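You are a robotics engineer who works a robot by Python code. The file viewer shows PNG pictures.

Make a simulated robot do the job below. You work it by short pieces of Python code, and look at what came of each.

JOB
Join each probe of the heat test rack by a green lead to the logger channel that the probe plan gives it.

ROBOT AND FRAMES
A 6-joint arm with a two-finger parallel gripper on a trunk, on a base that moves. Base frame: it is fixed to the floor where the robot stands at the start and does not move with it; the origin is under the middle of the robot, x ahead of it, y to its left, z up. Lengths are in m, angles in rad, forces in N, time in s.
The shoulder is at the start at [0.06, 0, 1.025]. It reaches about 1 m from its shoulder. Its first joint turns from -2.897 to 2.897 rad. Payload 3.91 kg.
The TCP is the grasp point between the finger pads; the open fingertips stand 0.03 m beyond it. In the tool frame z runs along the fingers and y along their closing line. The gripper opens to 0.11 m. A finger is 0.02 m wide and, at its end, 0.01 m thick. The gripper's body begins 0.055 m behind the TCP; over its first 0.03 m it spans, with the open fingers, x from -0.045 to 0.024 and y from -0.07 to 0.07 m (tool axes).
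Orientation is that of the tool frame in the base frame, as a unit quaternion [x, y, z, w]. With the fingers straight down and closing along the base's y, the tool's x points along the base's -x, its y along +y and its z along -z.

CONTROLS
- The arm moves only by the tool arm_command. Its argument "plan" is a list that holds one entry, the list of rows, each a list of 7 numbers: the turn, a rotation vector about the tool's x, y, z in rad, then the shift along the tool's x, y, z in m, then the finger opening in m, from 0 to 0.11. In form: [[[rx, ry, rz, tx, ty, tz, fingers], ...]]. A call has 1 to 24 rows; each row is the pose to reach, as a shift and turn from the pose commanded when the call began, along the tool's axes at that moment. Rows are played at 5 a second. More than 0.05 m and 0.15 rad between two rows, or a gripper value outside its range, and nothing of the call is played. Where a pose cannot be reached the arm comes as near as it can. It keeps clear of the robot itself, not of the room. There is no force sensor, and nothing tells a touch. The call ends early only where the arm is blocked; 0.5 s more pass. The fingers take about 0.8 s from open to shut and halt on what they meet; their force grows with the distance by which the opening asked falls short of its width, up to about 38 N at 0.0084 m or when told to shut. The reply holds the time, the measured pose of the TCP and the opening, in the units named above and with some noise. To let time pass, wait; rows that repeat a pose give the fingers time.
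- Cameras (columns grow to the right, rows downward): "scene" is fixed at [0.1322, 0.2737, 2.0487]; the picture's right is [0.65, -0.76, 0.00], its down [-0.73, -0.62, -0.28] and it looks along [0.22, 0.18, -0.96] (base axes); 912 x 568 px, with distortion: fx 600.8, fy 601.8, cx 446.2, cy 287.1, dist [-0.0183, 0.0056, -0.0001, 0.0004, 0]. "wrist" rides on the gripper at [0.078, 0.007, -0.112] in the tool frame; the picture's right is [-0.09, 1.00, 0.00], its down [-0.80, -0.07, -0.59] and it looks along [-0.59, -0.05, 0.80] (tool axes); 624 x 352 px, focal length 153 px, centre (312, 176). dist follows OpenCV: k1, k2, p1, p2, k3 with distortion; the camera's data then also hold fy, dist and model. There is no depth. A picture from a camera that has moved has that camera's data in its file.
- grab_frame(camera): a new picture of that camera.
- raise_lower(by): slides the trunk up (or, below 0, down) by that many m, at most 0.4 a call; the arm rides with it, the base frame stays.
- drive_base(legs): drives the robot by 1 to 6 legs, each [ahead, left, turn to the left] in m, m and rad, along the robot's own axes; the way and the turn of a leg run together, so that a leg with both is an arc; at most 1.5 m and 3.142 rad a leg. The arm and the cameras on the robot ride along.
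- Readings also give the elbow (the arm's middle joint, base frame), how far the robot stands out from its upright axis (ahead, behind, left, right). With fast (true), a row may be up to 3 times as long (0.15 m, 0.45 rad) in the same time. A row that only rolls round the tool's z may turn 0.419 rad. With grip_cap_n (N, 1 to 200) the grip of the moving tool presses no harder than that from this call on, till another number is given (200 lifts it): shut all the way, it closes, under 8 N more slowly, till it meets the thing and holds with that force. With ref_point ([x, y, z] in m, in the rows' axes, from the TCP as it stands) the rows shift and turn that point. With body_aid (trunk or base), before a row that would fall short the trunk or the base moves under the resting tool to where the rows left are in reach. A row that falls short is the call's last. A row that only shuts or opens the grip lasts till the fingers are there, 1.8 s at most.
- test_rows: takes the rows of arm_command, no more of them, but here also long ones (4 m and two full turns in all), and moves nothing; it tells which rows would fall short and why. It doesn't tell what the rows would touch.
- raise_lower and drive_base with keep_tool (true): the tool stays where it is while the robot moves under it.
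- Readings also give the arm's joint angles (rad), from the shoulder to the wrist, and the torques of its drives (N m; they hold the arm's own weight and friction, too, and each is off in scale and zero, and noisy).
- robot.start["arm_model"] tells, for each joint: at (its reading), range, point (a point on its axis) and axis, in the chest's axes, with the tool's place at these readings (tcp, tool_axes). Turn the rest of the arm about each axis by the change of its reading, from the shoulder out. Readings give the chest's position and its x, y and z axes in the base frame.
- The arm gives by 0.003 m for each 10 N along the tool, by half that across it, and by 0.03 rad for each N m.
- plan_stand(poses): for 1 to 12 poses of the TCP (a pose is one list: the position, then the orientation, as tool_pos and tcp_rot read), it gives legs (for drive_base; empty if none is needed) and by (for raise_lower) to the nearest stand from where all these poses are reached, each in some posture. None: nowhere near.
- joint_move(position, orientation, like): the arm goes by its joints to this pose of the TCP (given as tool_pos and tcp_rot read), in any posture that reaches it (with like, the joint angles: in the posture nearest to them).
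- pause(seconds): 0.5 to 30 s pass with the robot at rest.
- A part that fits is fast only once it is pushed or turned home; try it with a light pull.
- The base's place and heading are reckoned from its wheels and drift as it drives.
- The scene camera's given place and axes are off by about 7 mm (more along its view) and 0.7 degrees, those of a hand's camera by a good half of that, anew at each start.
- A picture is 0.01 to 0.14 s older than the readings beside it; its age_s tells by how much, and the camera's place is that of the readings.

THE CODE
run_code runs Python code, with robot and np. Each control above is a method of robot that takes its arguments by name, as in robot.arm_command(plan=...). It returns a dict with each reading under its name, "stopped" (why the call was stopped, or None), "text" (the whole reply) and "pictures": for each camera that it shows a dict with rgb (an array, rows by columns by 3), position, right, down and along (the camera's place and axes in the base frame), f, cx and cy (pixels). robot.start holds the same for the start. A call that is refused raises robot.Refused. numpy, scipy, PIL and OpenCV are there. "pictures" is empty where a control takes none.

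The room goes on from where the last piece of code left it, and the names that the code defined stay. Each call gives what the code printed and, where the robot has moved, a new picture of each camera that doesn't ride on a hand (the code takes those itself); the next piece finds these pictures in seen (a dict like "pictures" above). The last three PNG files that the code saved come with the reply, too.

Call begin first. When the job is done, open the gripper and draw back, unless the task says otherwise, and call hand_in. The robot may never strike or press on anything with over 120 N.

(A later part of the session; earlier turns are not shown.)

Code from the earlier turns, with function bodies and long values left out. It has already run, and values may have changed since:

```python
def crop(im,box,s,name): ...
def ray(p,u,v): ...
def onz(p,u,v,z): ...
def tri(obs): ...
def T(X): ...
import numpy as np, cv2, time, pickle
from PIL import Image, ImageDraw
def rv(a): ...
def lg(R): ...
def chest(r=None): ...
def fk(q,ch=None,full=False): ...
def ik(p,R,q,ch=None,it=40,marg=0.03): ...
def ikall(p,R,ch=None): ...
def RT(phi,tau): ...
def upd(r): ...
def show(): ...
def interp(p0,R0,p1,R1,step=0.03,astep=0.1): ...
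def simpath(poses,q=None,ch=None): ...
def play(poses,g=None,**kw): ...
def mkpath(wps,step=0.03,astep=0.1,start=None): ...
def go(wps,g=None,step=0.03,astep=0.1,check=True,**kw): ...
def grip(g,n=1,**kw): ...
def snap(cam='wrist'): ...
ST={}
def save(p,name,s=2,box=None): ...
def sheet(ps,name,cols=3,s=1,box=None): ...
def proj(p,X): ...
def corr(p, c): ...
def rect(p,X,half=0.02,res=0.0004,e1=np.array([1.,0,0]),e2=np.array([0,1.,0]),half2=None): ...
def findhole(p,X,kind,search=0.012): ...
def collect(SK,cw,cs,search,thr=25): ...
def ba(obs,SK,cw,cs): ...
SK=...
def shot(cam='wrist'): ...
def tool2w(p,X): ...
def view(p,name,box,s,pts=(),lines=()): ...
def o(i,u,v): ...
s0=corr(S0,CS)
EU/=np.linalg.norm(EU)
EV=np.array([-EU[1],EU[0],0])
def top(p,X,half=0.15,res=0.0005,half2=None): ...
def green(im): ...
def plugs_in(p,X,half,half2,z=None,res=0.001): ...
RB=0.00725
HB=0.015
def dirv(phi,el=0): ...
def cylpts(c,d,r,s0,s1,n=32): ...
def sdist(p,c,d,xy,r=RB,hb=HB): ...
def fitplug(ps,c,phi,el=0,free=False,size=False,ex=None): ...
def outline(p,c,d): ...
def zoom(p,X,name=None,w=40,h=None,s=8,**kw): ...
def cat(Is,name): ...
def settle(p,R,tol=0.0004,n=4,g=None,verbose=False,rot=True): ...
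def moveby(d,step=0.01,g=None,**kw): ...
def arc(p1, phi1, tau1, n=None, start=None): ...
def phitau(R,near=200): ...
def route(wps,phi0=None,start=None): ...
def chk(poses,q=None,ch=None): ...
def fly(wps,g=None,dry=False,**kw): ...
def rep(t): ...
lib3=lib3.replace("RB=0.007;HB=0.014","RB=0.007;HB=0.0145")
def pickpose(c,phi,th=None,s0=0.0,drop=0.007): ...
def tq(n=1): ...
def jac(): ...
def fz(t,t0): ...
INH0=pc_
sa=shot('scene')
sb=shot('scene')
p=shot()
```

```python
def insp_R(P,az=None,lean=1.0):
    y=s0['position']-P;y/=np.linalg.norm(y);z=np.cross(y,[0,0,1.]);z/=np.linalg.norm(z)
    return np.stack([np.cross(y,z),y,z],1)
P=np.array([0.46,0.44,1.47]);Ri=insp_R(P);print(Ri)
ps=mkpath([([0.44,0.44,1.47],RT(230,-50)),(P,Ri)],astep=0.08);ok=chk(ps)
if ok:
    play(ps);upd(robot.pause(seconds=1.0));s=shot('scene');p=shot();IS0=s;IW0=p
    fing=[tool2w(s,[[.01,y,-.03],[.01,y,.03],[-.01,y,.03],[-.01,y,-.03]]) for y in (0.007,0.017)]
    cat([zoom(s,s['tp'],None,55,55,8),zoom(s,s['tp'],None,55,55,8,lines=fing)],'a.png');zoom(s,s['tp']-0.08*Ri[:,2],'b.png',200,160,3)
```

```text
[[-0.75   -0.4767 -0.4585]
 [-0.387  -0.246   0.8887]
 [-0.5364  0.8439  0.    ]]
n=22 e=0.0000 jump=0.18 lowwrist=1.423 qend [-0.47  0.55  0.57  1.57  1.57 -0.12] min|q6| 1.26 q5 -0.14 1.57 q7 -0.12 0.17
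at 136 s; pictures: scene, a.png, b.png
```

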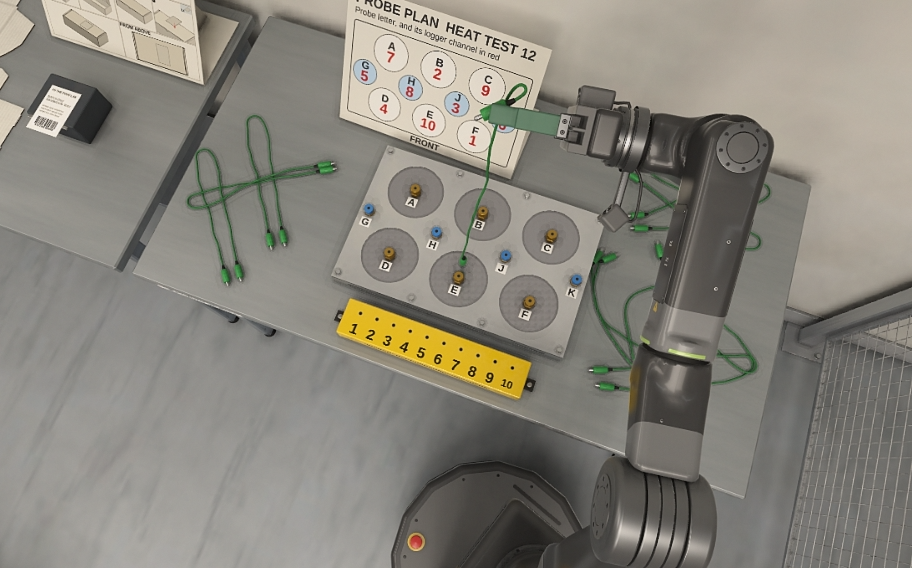

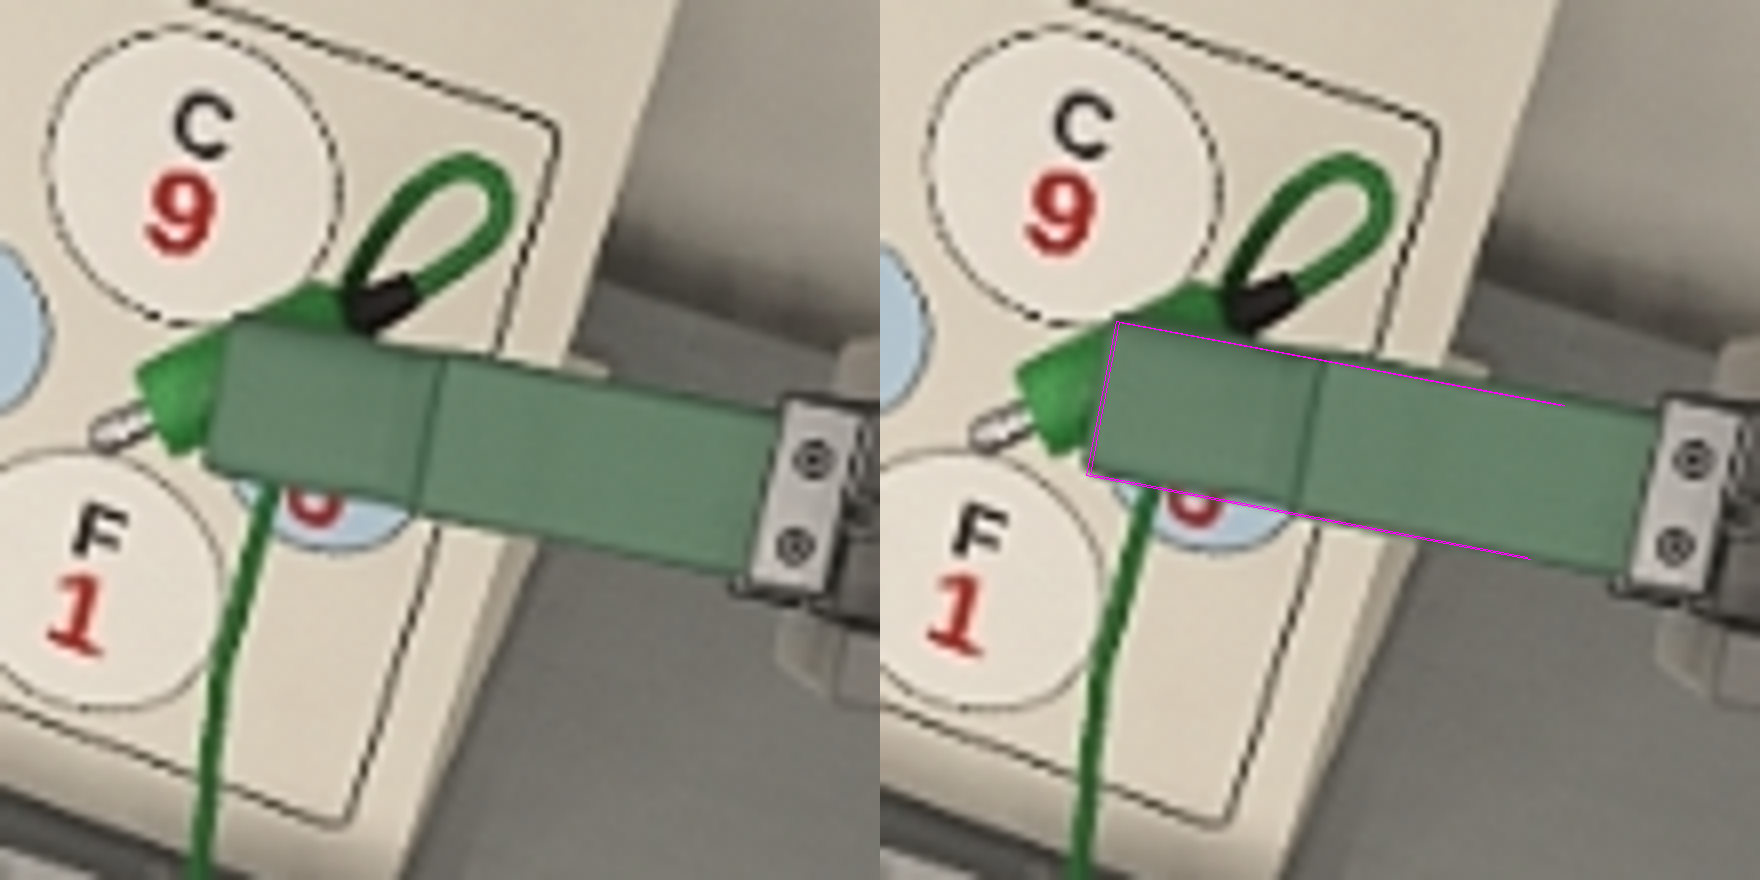

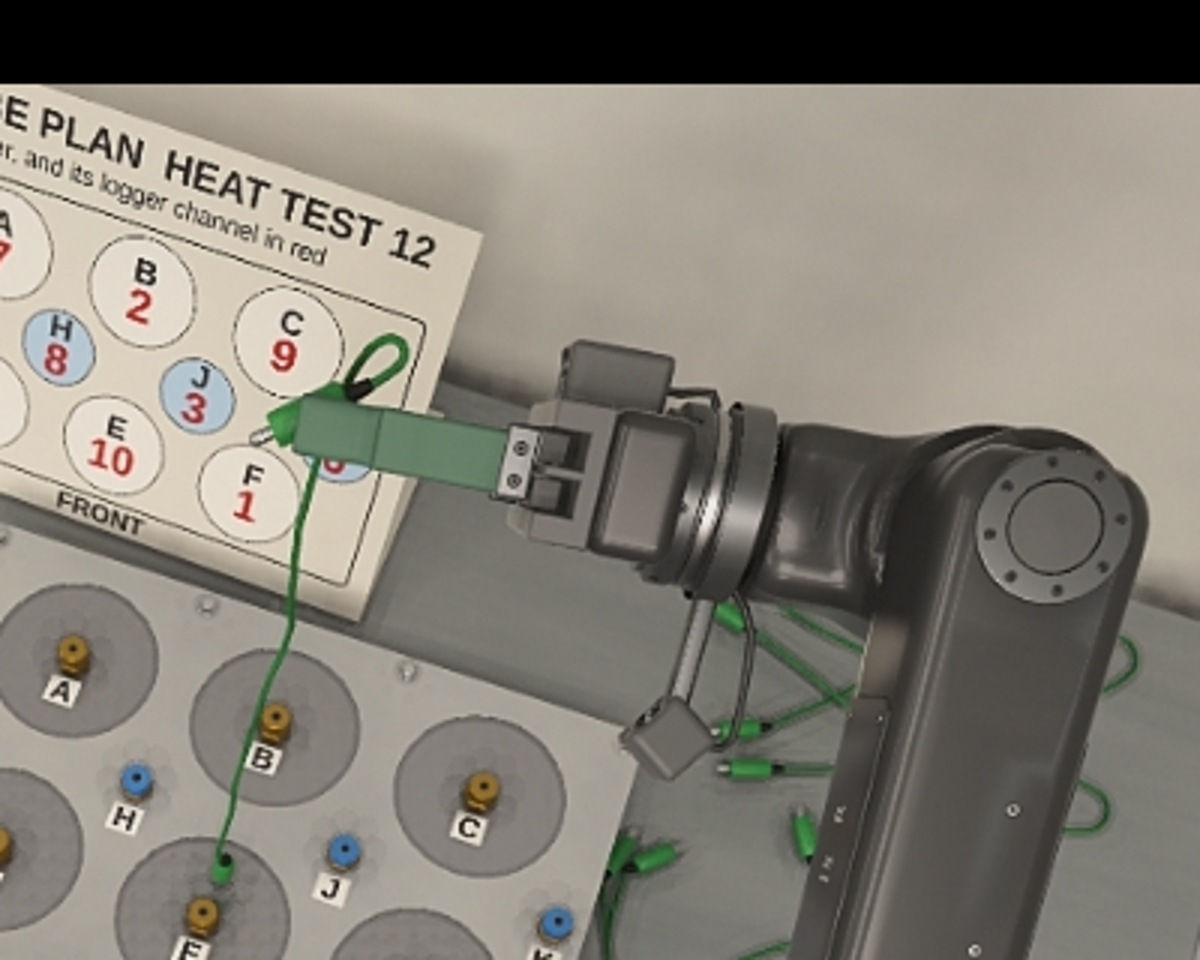

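```python
def toolcam(p):
    o=dict(p);R=p['tR'];o['position']=R.T@(p['position']-p['tp'])
    for k in ('right','down','along'): o[k]=R.T@p[k]
    return o
def inhand(th,s,h,y=0.0008):
    t=np.radians(th);d=np.array([np.sin(t),0,np.cos(t)]);n=np.array([np.cos(t),0,-np.sin(t)])
    return np.array([-0.01,y,0.03])+s*d+h*n,d
def sideview(s,th,ss,h,name=None,off=np.zeros(3)):
    ts=toolcam(s);res=0.0001;X0=np.array([0,0,0.025])
    im,_=rect(ts,X0+off,0.035,res,np.array([0,0,1.]),np.array([1.,0,0]));I=Image.fromarray(im);dr=ImageDraw.Draw(I)
    tf=lambda X:((X[2]-X0[2])/res+350,350-(X[0]-X0[0])/res)
    c,d=inhand(th,ss,h);n=np.array([d[2],0,-d[0]])
    for r,a,b in ((RB,-HB,HB),(0.003,HB,HB+0.01),(0.0035,-HB-0.01,-HB)):
        dr.line([tf(c+u*d+v*n) for u,v in ((a,-r),(b,-r),(b,r),(a,r),(a,-r))],fill=(255,0,255))
    dr.line([tf(np.array(x)) for x in ([.01,0,-.01],[.01,0,.03],[-.01,0,.03],[-.01,0,-.01])],fill=(255,255,0))
    if name: I.save(name)
    return I
ts=toolcam(IS0)
def fitin(ts,tw,x0=(35,0,0.007)):
    pass
cat([sideview(IS0,37,0.0,0.007),sideview(IS0,37,0.0,0.0065,off=np.array([-0.0005,0,0.0005]))],'a.png')
c_,d_=inhand(37,0.0,0.0065)
cat([view(toolcam(p),None,(290,128,330,190),12,lines=L) for p,L in ((INH0,[]),(IW0,[]),(IW0,outline(toolcam(IW0),c_,d_)))],'b.png')
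```

```text
at 136 s; pictures: a.png, b.png
```

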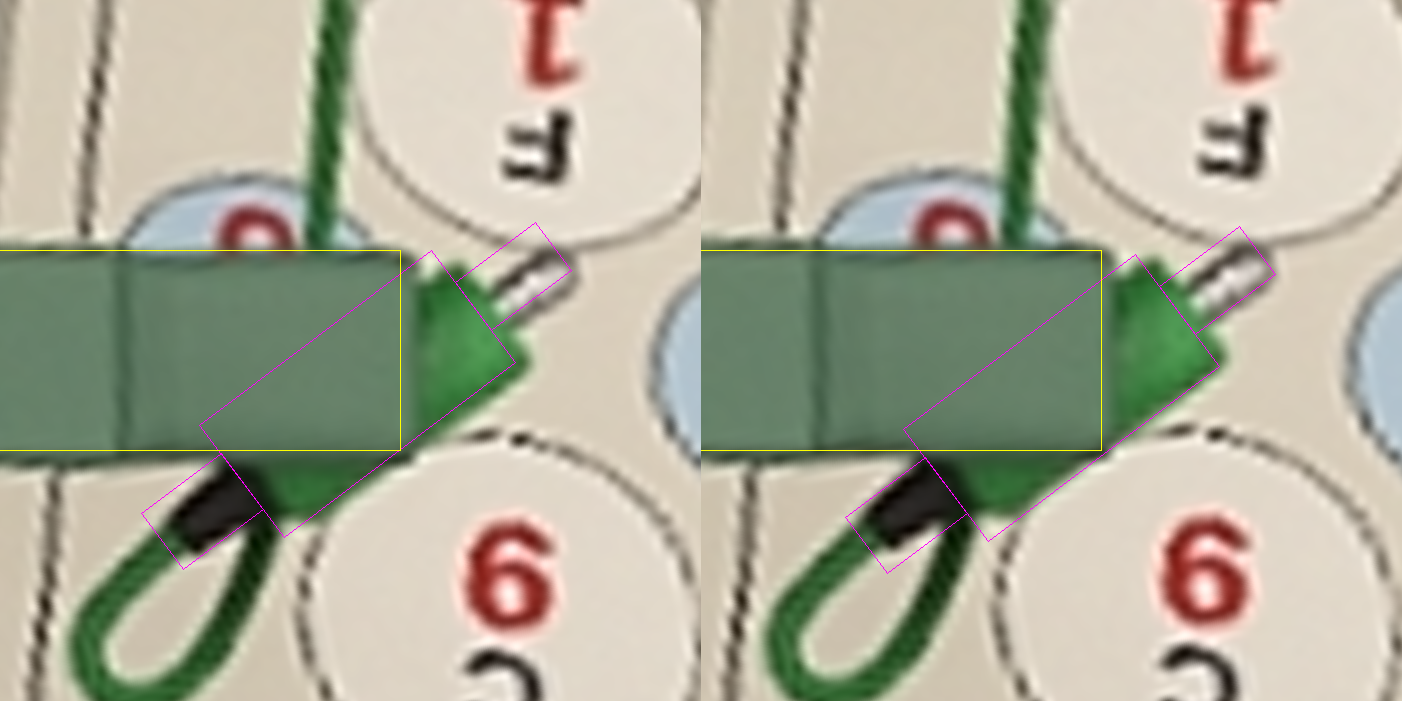

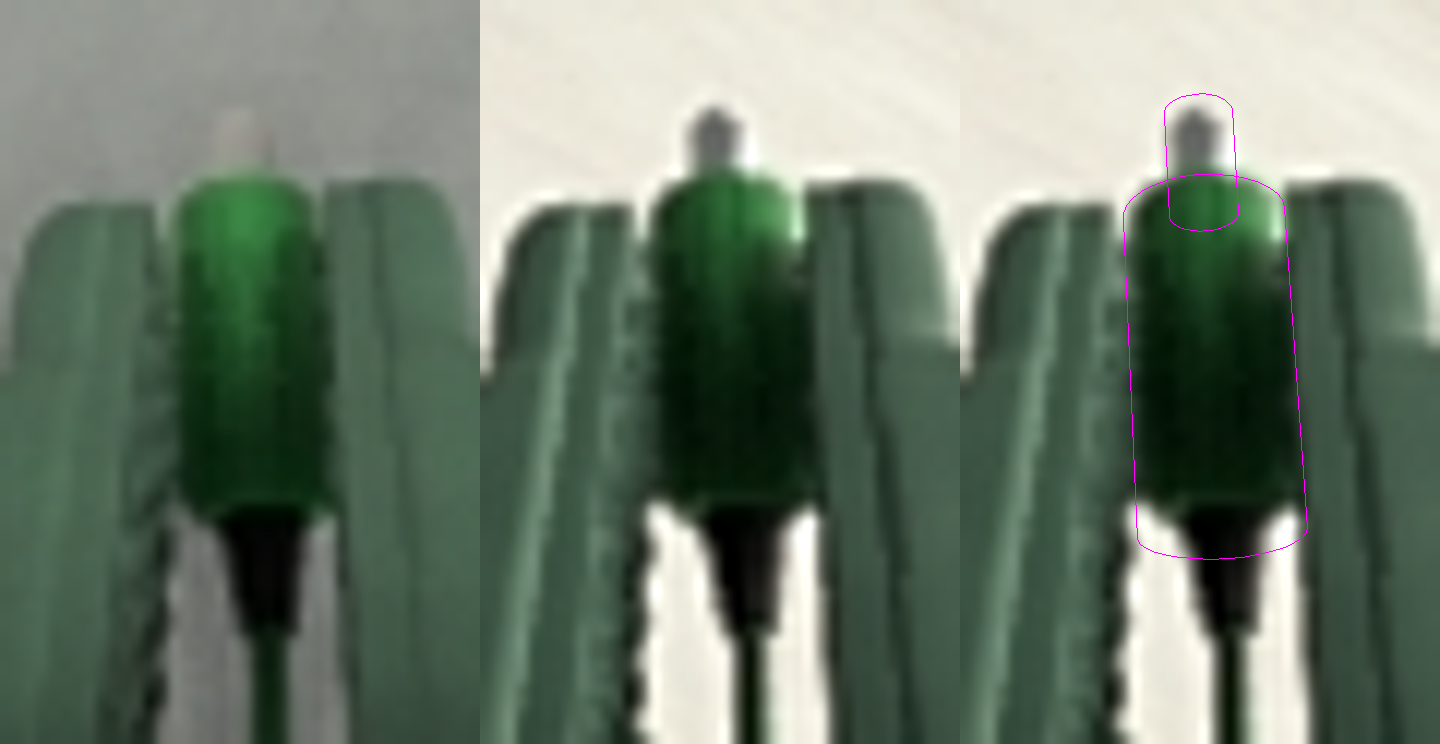

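```python
lib3=lib3.replace("HB=0.0145","HB=0.014");open('lib3.py','w').write(lib3);exec(lib3)
O=SK[1]-0.508*EU-0.078*EV;O[2]=0
def UV(u,v,z): return O+u*EU+v*EV+np.array([0,0,z])
def toUV(X): return np.array([(X-O)@EU,(X-O)@EV,X[2]])
print({k:toUV(SK[k]).round(4).tolist() for k in SK})
for z in (0.85,0.9,0.95,1.0): print(onz(IS0,463,260,z))
go([([0.44,0.44,1.47],RT(230,-50))],astep=0.08);ST['phi']=230
fly([(UV(0.79,0.15,1.47),215,-40)]);upd(robot.pause(seconds=1.5))
fly([(UV(0.79,0.15,1.42),215,-35),(UV(0.72,0.15,1.34),215,-30),(UV(0.62,0.15,1.27),215,-25)]);upd(robot.pause(seconds=0.5))
s=shot('scene');view(s,'a.png',(330,150,630,410),4);save(shot(),'b.png',2,(0,0,624,200))
```

```text
{'A': [0.518, 0.3672, 0.8798], 'B': [0.6701, 0.3672, 0.8796], 'C': [0.8222, 0.3672, 0.8797], 'D': [0.5179, 0.2152, 0.8796], 'E': [0.6701, 0.2152, 0.8796], 'F': [0.8222, 0.2152, 0.8796], 'G': [0.4419, 0.2912, 0.8796], 'H': [0.5941, 0.2912, 0.8797], 'J': [0.7461, 0.2912, 0.8797], 'K': [0.8981, 0.2912, 0.8797], 1: [0.508, 0.078, 0.8611], 2: [0.5439, 0.0781, 0.861], 3: [0.5799, 0.0781, 0.861], 4: [0.616, 0.0781, 0.8609], 5: [0.652, 0.078, 0.861], 6: [0.688, 0.078, 0.8609], 7: [0.724, 0.078, 0.861], 8: [0.7601, 0.078, 0.8611], 9: [0.7961, 0.078, 0.861], 10: [0.8321, 0.078, 0.861]}
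[0.4706 0.5022 0.85  ]
[0.4566 0.4926 0.9   ]
[0.4425 0.483  0.95  ]
[0.4285 0.4734 1.    ]
n=4 e=0.0000 jump=0.06 lowwrist=1.470 qend [-1.02  0.2   0.78 -0.26  1.5   0.34] min|q6| 1.31 q5 -0.26 -0.15 q7 0.18 0.34
n=13 e=0.0000 jump=0.05 lowwrist=1.402 qend [-1.24  0.45  0.97 -0.26  1.37  0.64] min|q6| 1.37 q5 -0.26 -0.22 q7 0.34 0.64
at 151 s; pictures: scene, a.png, b.png
```

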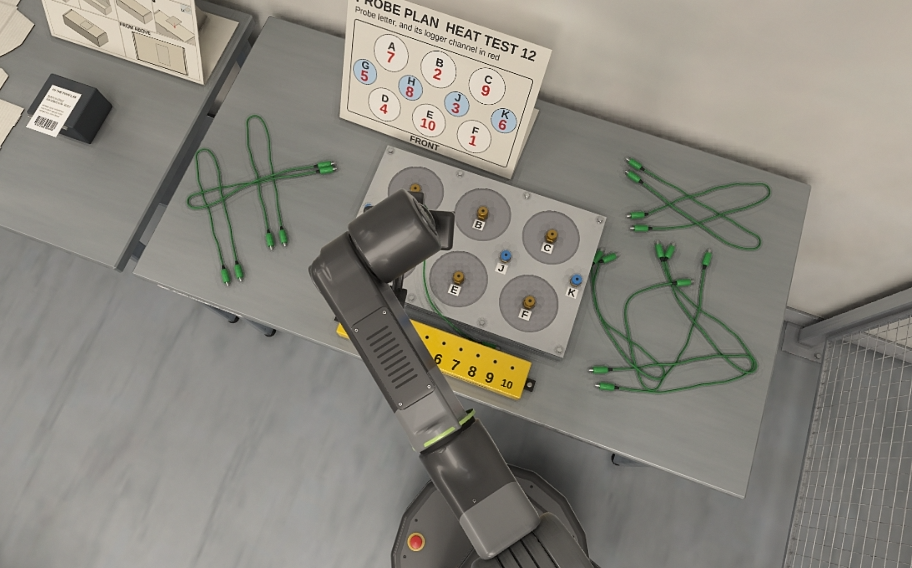

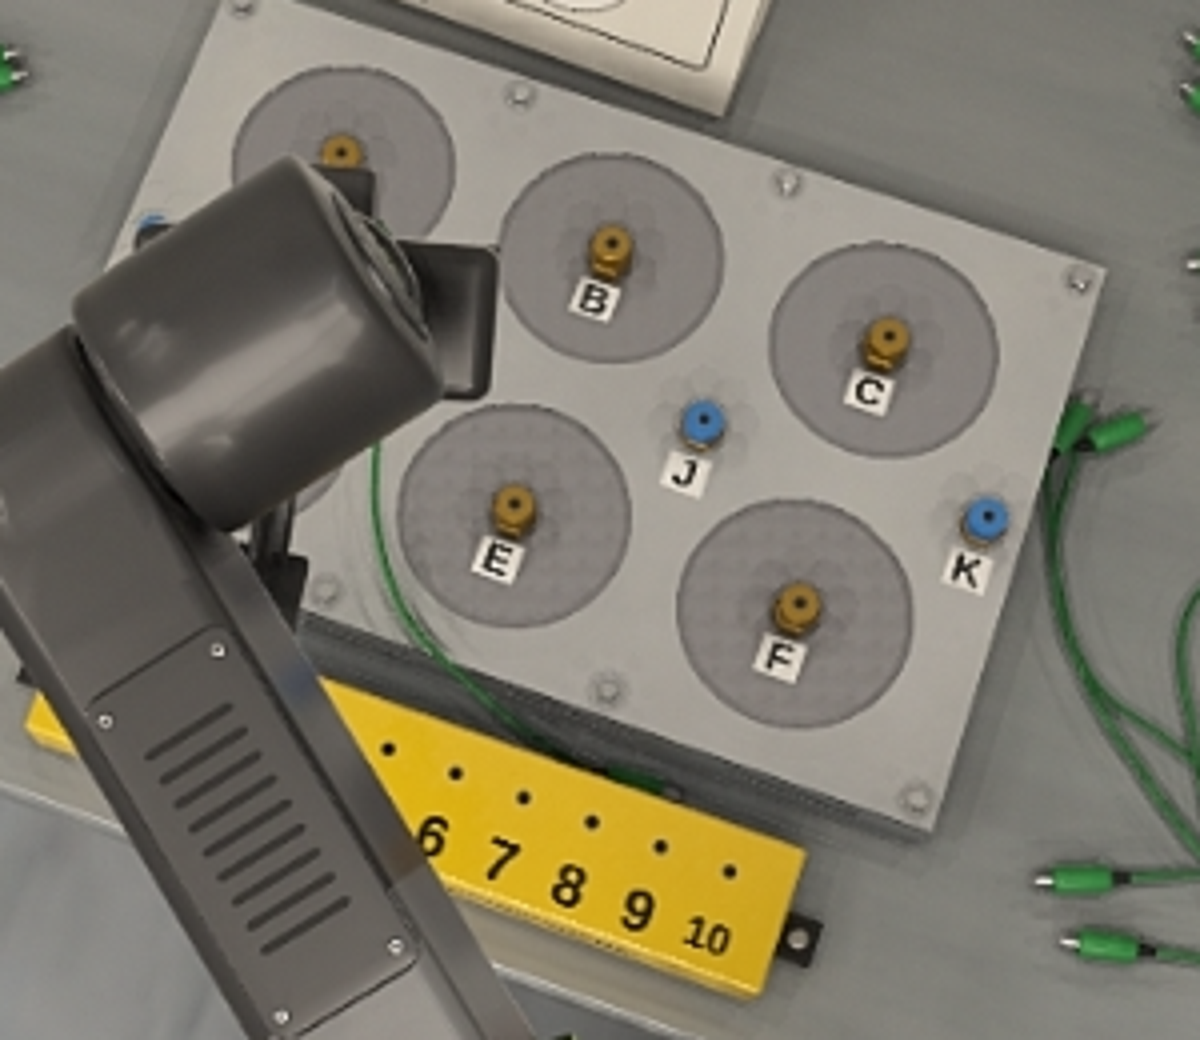

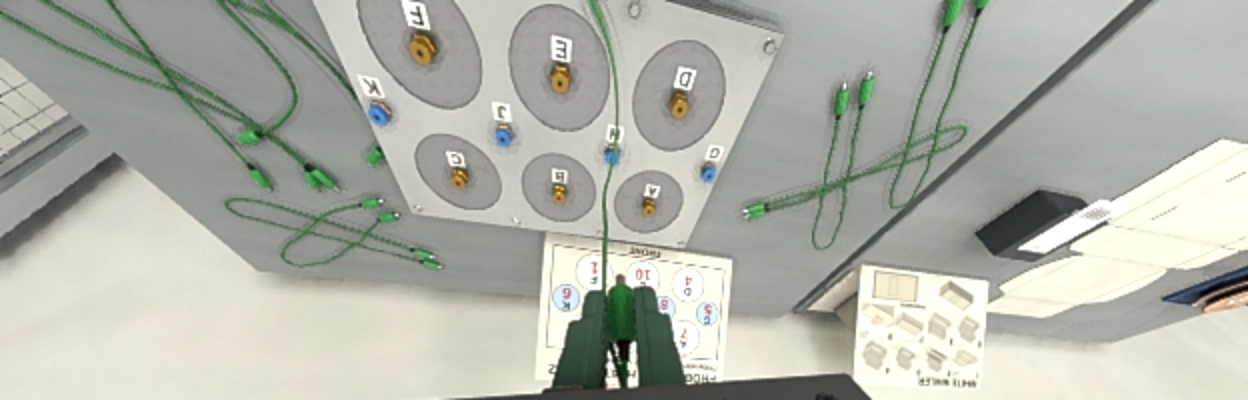

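```python
fly([(UV(0.72,0.11,1.36),215,-30),(UV(0.76,0.11,1.47),215,-35)]);upd(robot.pause(seconds=1))
play(mkpath([(UV(0.80,0.24,1.47),RT(215,-30))],step=0.01));upd(robot.pause(seconds=3))
ps=[]
for i in range(3): ps.append(shot('scene'));upd(robot.pause(seconds=0.5))
cat([view(s,None,(400,150,630,410),2.5) for s in ps],'a.png');save(shot(),'b.png',2,(0,0,624,200));show()
```

```text
n=11 e=0.0000 jump=0.07 lowwrist=1.411 qend [-1.13  0.21  0.75 -0.29  1.64  0.42] min|q6| 1.38 q5 -0.29 -0.26 q7 0.42 0.63
t 162.5 p [0.4969 0.3682 1.4701] w 0.0124 q [-0.855  0.56   0.     0.199 -0.129  1.873  0.169] tq [-0.38, -24.49, 0.18, -9.4, -0.8, -0.36, -0.08]
at 163 s; pictures: scene, a.png, b.png
```

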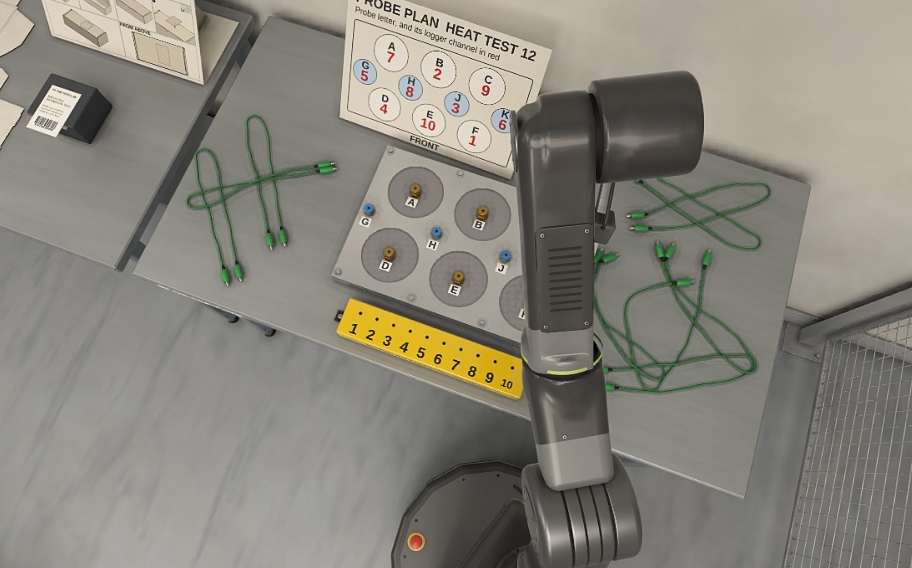

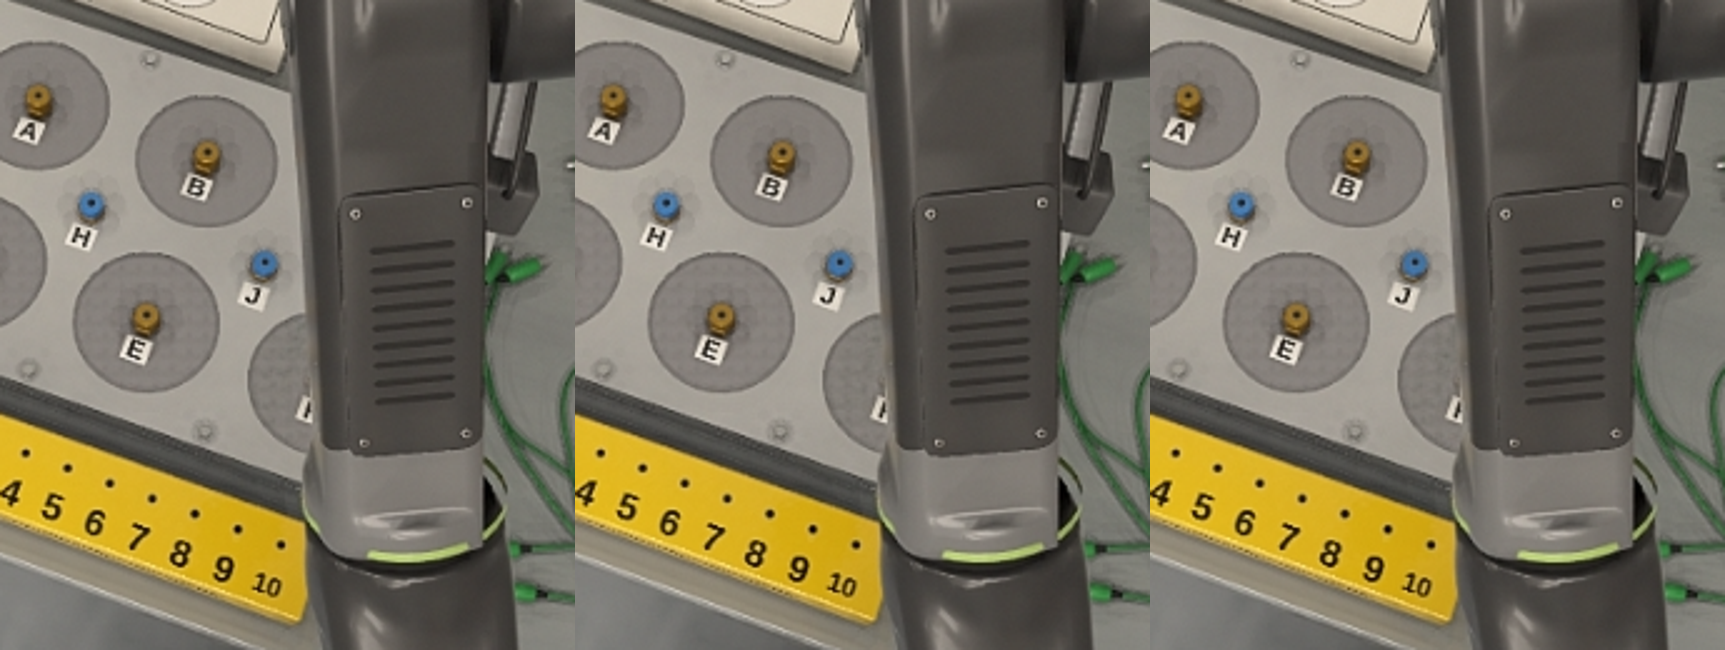

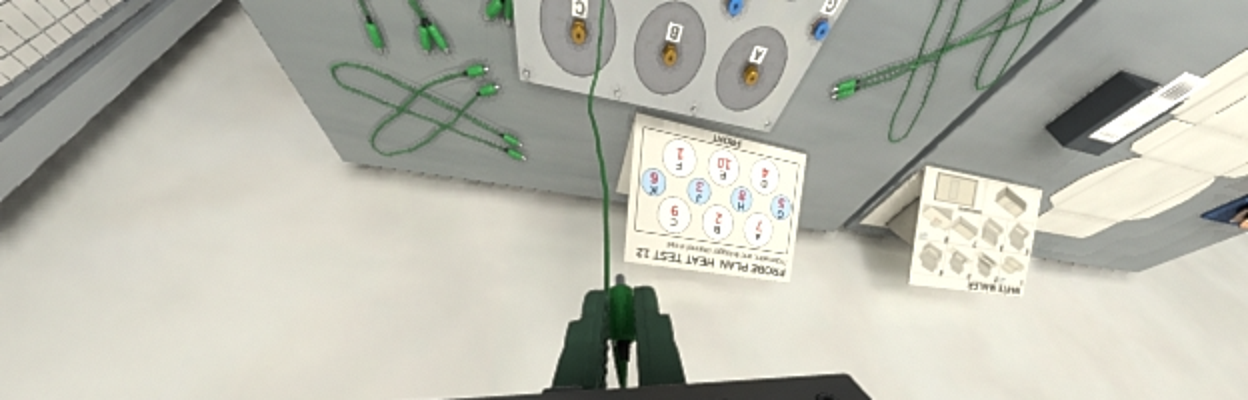

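```python
r=upd(robot.raise_lower(by=0.095,keep_tool=True));print(r['text'][:400]);ST['pc'],ST['Rc']=ST['p'].copy(),ST['R'].copy()
fly([(UV(0.78,0.24,1.46),215,-15)]);upd(robot.pause(seconds=2))
ps=[]
for i in range(3): ps.append(shot());upd(robot.pause(seconds=0.5))
cat([view(s,None,(240,0,390,160),4) for s in ps],'a.png');show()
```

```text
time_s: 164.7
tool_pos: [0.4974, 0.3676, 1.4688]
tcp_rot: [-0.292, 0.921, 0.075, 0.246]
width: 0.0124
joint angles: [-0.857, 0.394, 0.0, 0.749, -0.126, 1.492, 0.22]
joint torques: [-0.76, -20.38, 0.13, -11.72, -1.12, -0.32, -0.13]
elbow: [0.1408, 0.0901, 1.5378]
trunk travel left (down, up): [-0.535, 0.005]
robot x, y, heading: [-0.0015, -0.0011, 0.011]
stands out: [0.526, 0.28, 0.41, 0.28]
chest 
n=3 e=0.0000 jump=0.13 lowwrist=1.526 qend [-0.86  0.57  0.45 -0.07  1.87  0.23] min|q6| 1.61 q5 -0.1 -0.07 q7 0.22 0.23
t 169.2 p [0.4907 0.388  1.4613] w 0.0124 q [-0.864  0.569  0.     0.447 -0.063  1.866  0.227] tq [-0.54, -25.87, -0.35, -10.71, -1.07, -0.18, -0.06]
at 169 s; pictures: scene, a.png
```

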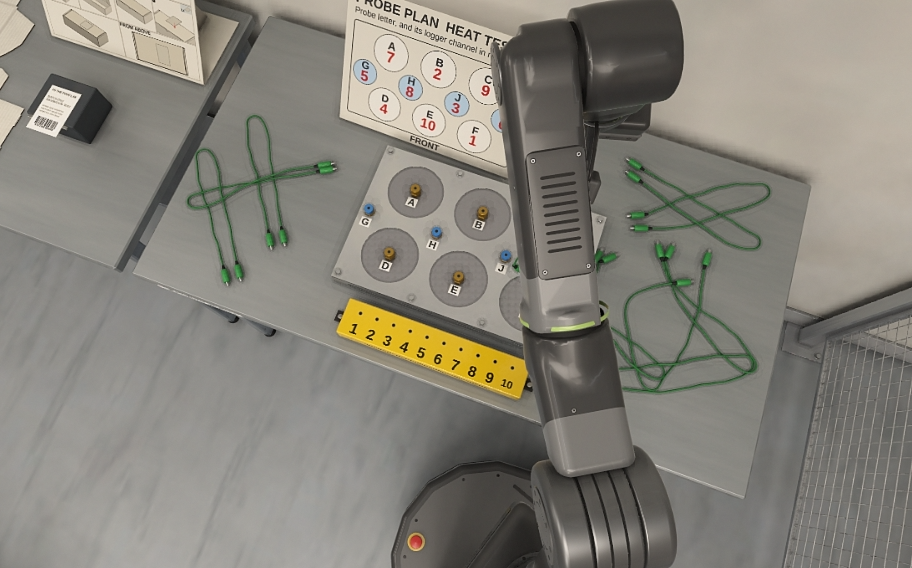

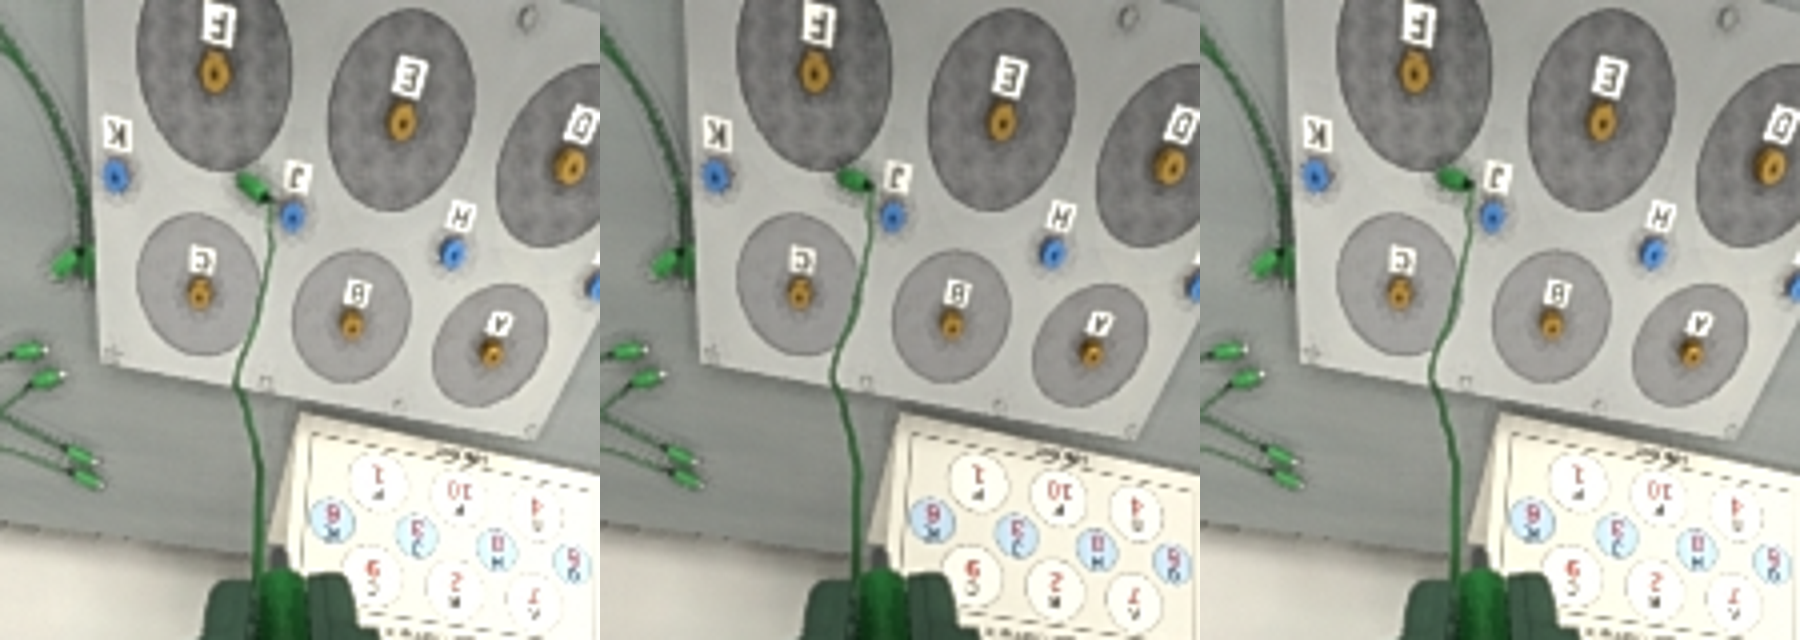

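```python
play(mkpath([(UV(0.75,0.22,1.425),RT(215,-15)),(UV(0.68,0.21,1.37),RT(215,-15))],step=0.012));upd(robot.pause(seconds=0.5));pa=shot()
play(mkpath([(UV(0.60,0.22,1.28),RT(215,-15))],step=0.015));upd(robot.pause(seconds=0.5));pb=shot();s=shot('scene')
cat([view(s,None,(200,0,400,160),4) for s in (pa,pb)],'a.png');view(s,'b.png',(330,150,630,410),3)
```

```text
at 176 s; pictures: scene, a.png, b.png
```

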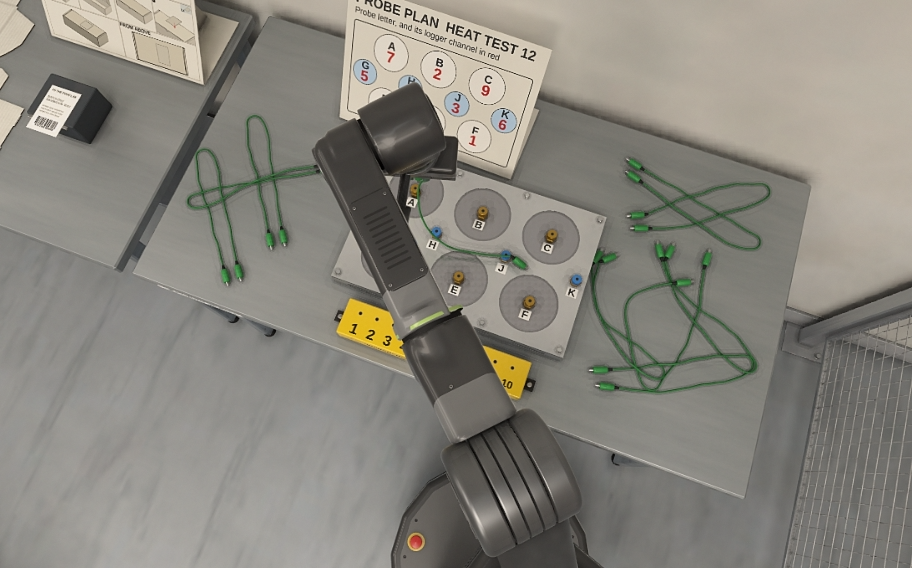

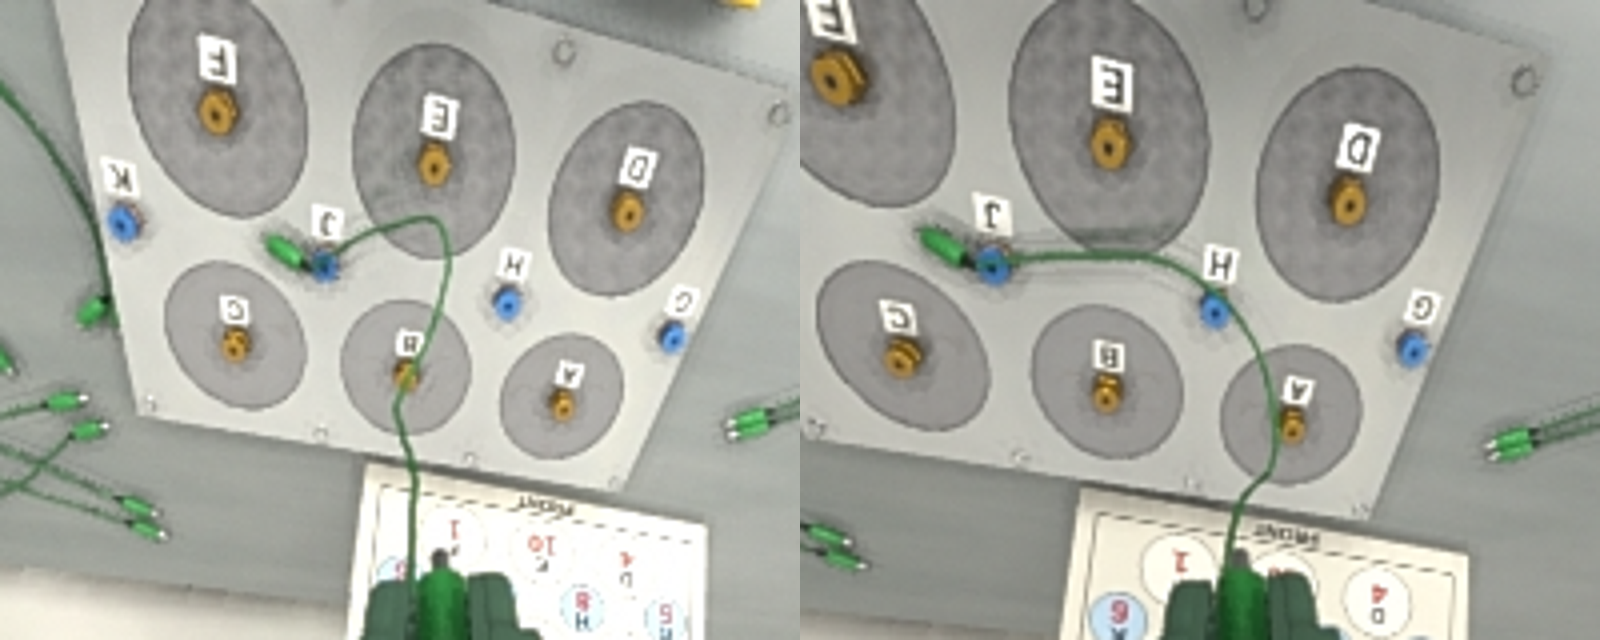

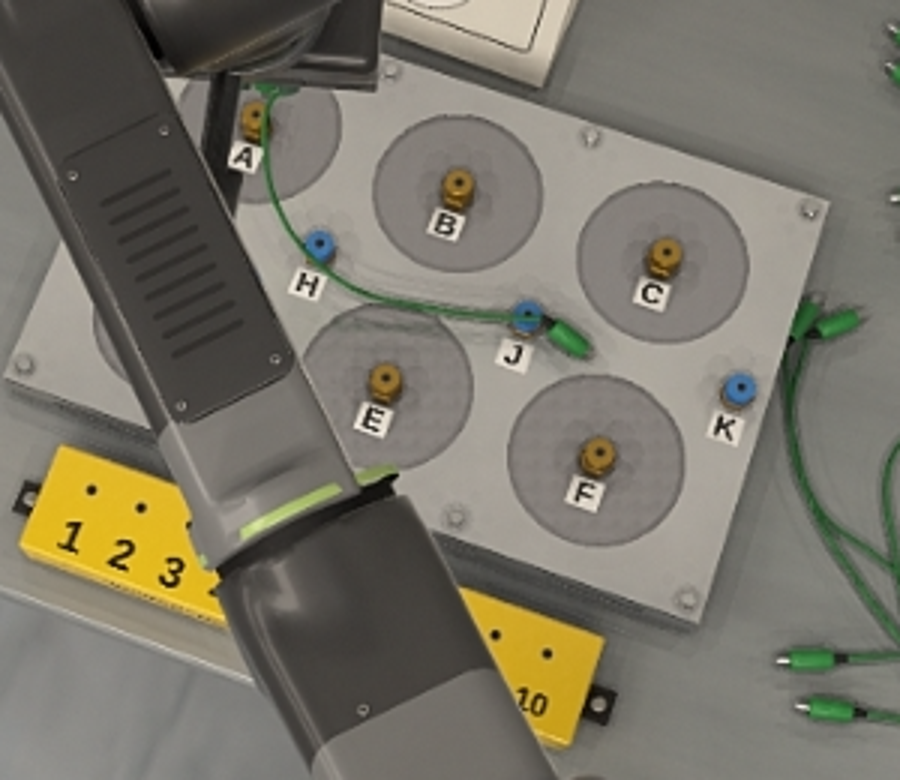

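```python
play(mkpath([(UV(0.68,0.21,1.38),RT(215,-15)),(UV(0.77,0.22,1.47),RT(215,-15)),(UV(0.755,0.185,1.475),RT(215,-15))],step=0.015));upd(robot.pause(seconds=2));pa=shot()
play(mkpath([(UV(0.745,0.185,1.445),RT(215,-15)),(UV(0.71,0.195,1.415),RT(215,-15)),(UV(0.66,0.21,1.37),RT(215,-15))],step=0.01));upd(robot.pause(seconds=0.5))
play(mkpath([(UV(0.58,0.22,1.29),RT(215,-15))],step=0.015));upd(robot.pause(seconds=0.5));pb=shot();s=shot('scene')
cat([view(s,None,(200,0,400,160),4) for s in (pa,pb)],'a.png')
```

```text
at 189 s; pictures: scene, a.png
```

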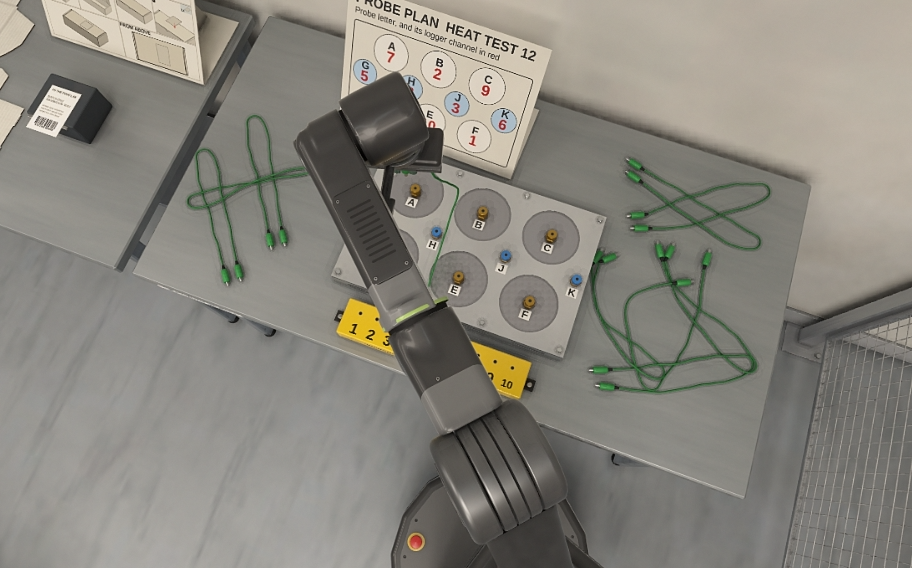

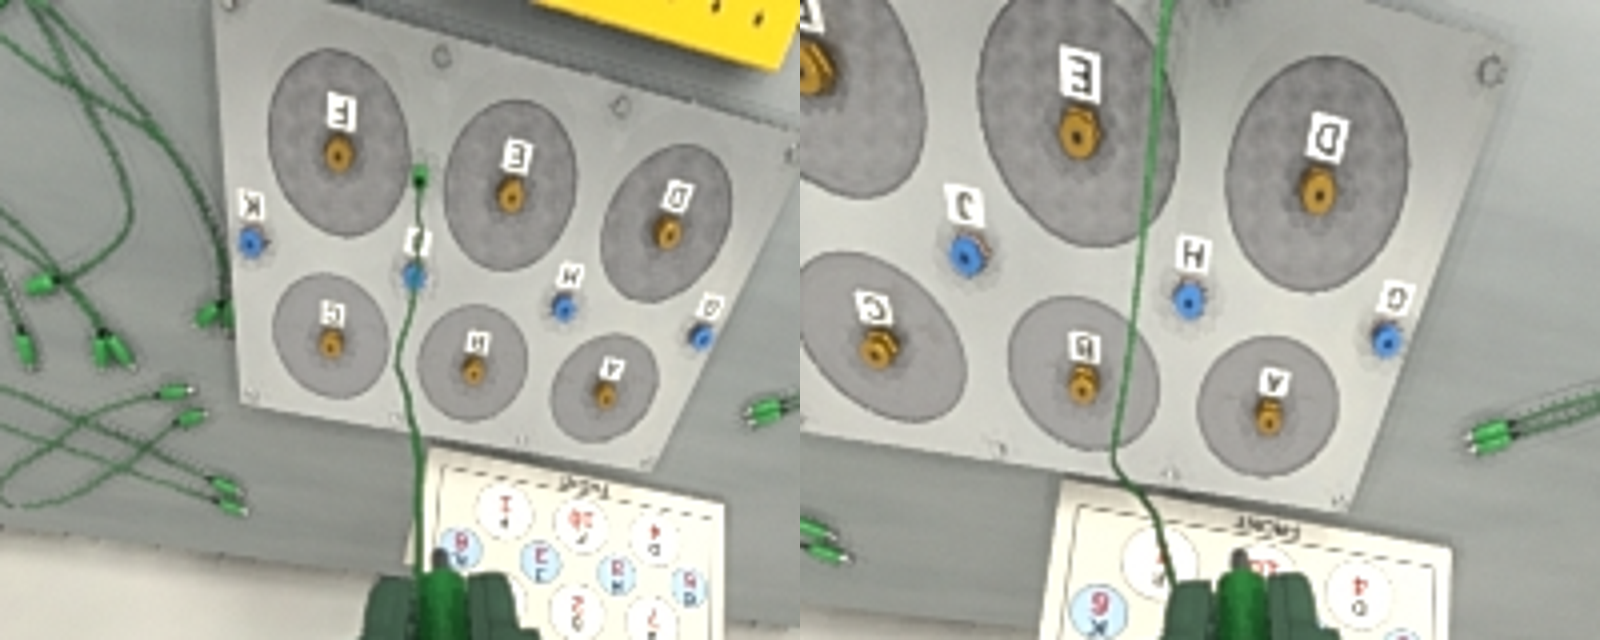

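```python
fly([(UV(0.58,0.22,1.29),215,15)]);upd(robot.pause(seconds=0.5));save(shot(),'a.png',4,(150,0,450,200))
```

```text
n=7 e=0.1048 jump=0.13 lowwrist=1.347 qend [-1.08  1.12  0.06  0.16  1.98  0.58] min|q6| 1.61 q5 -0.09 0.16 q7 0.51 0.58
Traceback (most recent call last):
  File "code33", line 2, in <module>
    fly([(UV(0.58,0.22,1.29),215,15)]);upd(robot.pause(seconds=0.5));save(shot(),'a.png',4,(150,0,450,200))
    ~~~^^^^^^^^^^^^^^^^^^^^^^^^^^^^^^^
RuntimeError: infeasible
at 189 s; pictures: none, as the robot has not moved
```

```python
fly([(UV(0.58,0.21,1.28),215,0)]);upd(robot.pause(seconds=0.5));save(shot(),'a.png',4,(150,0,450,200))
```

```text
n=3 e=0.0000 jump=0.11 lowwrist=1.422 qend [-1.13  0.85  0.46  0.    1.83  0.52] min|q6| 1.61 q5 -0.09 0.0 q7 0.52 0.53
at 191 s; pictures: scene, a.png
```

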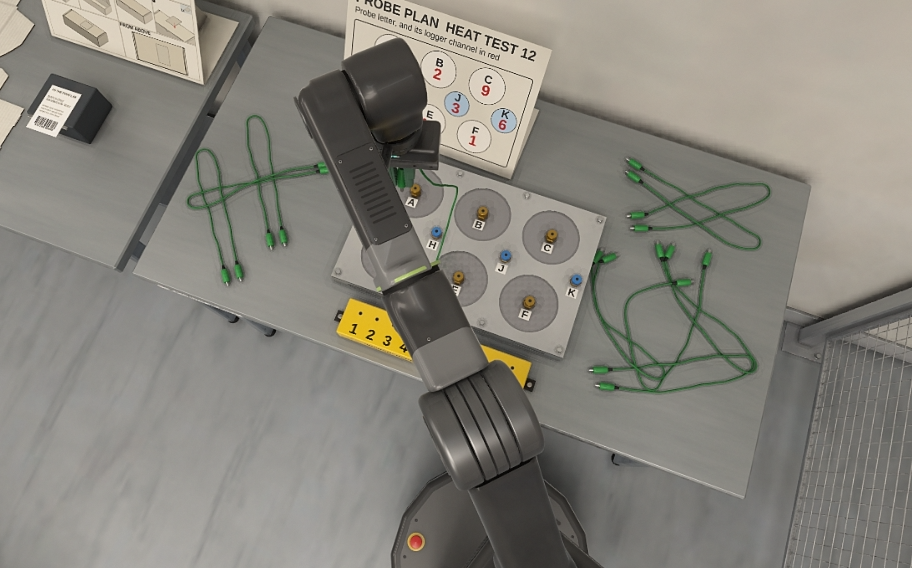

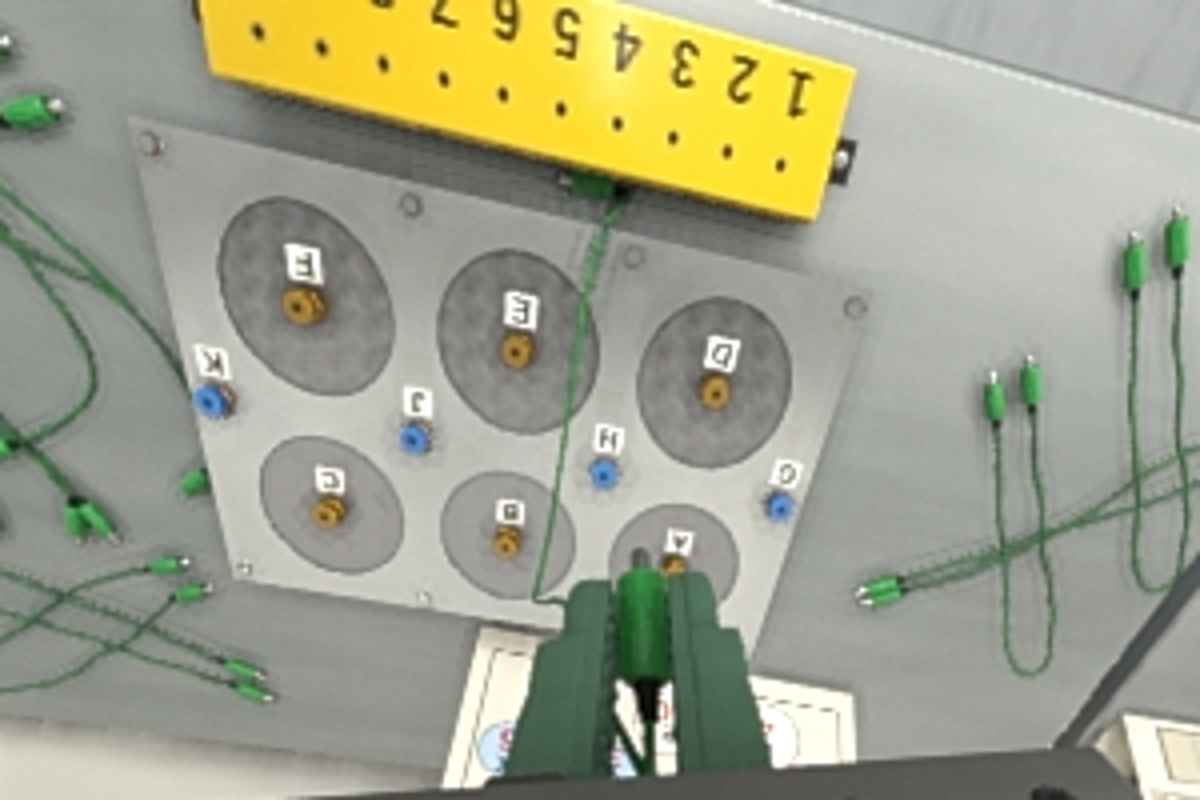

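```python
def tv(p,u0=0.42,u1=0.98,v0=0.02,v1=0.46,z=0.868,res=0.0008):
    return rect(p,UV((u0+u1)/2,(v0+v1)/2,z),(u1-u0)/2,res,EU,EV,(v1-v0)/2)[0]
play(mkpath([(UV(0.63,0.12,1.38),RT(215,-15)),(UV(0.64,0.10,1.48),RT(215,-15)),(UV(0.72,0.18,1.50),RT(215,-18)),(UV(0.835,0.27,1.485),RT(215,-20))],step=0.015));upd(robot.pause(seconds=3));ps=[shot()]
for w in [(0.835,0.27,1.46),(0.825,0.27,1.44),(0.805,0.27,1.42),(0.78,0.265,1.395),(0.75,0.26,1.37)]:
    play(mkpath([(UV(*w),RT(215,-18))],step=0.008));upd(robot.pause(seconds=0.5));ps.append(shot())
sheet([tv(p,0.55,0.98,0.12,0.46) for p in ps],'a.png',3,1)
```

```text
at 211 s; pictures: scene, a.png
```

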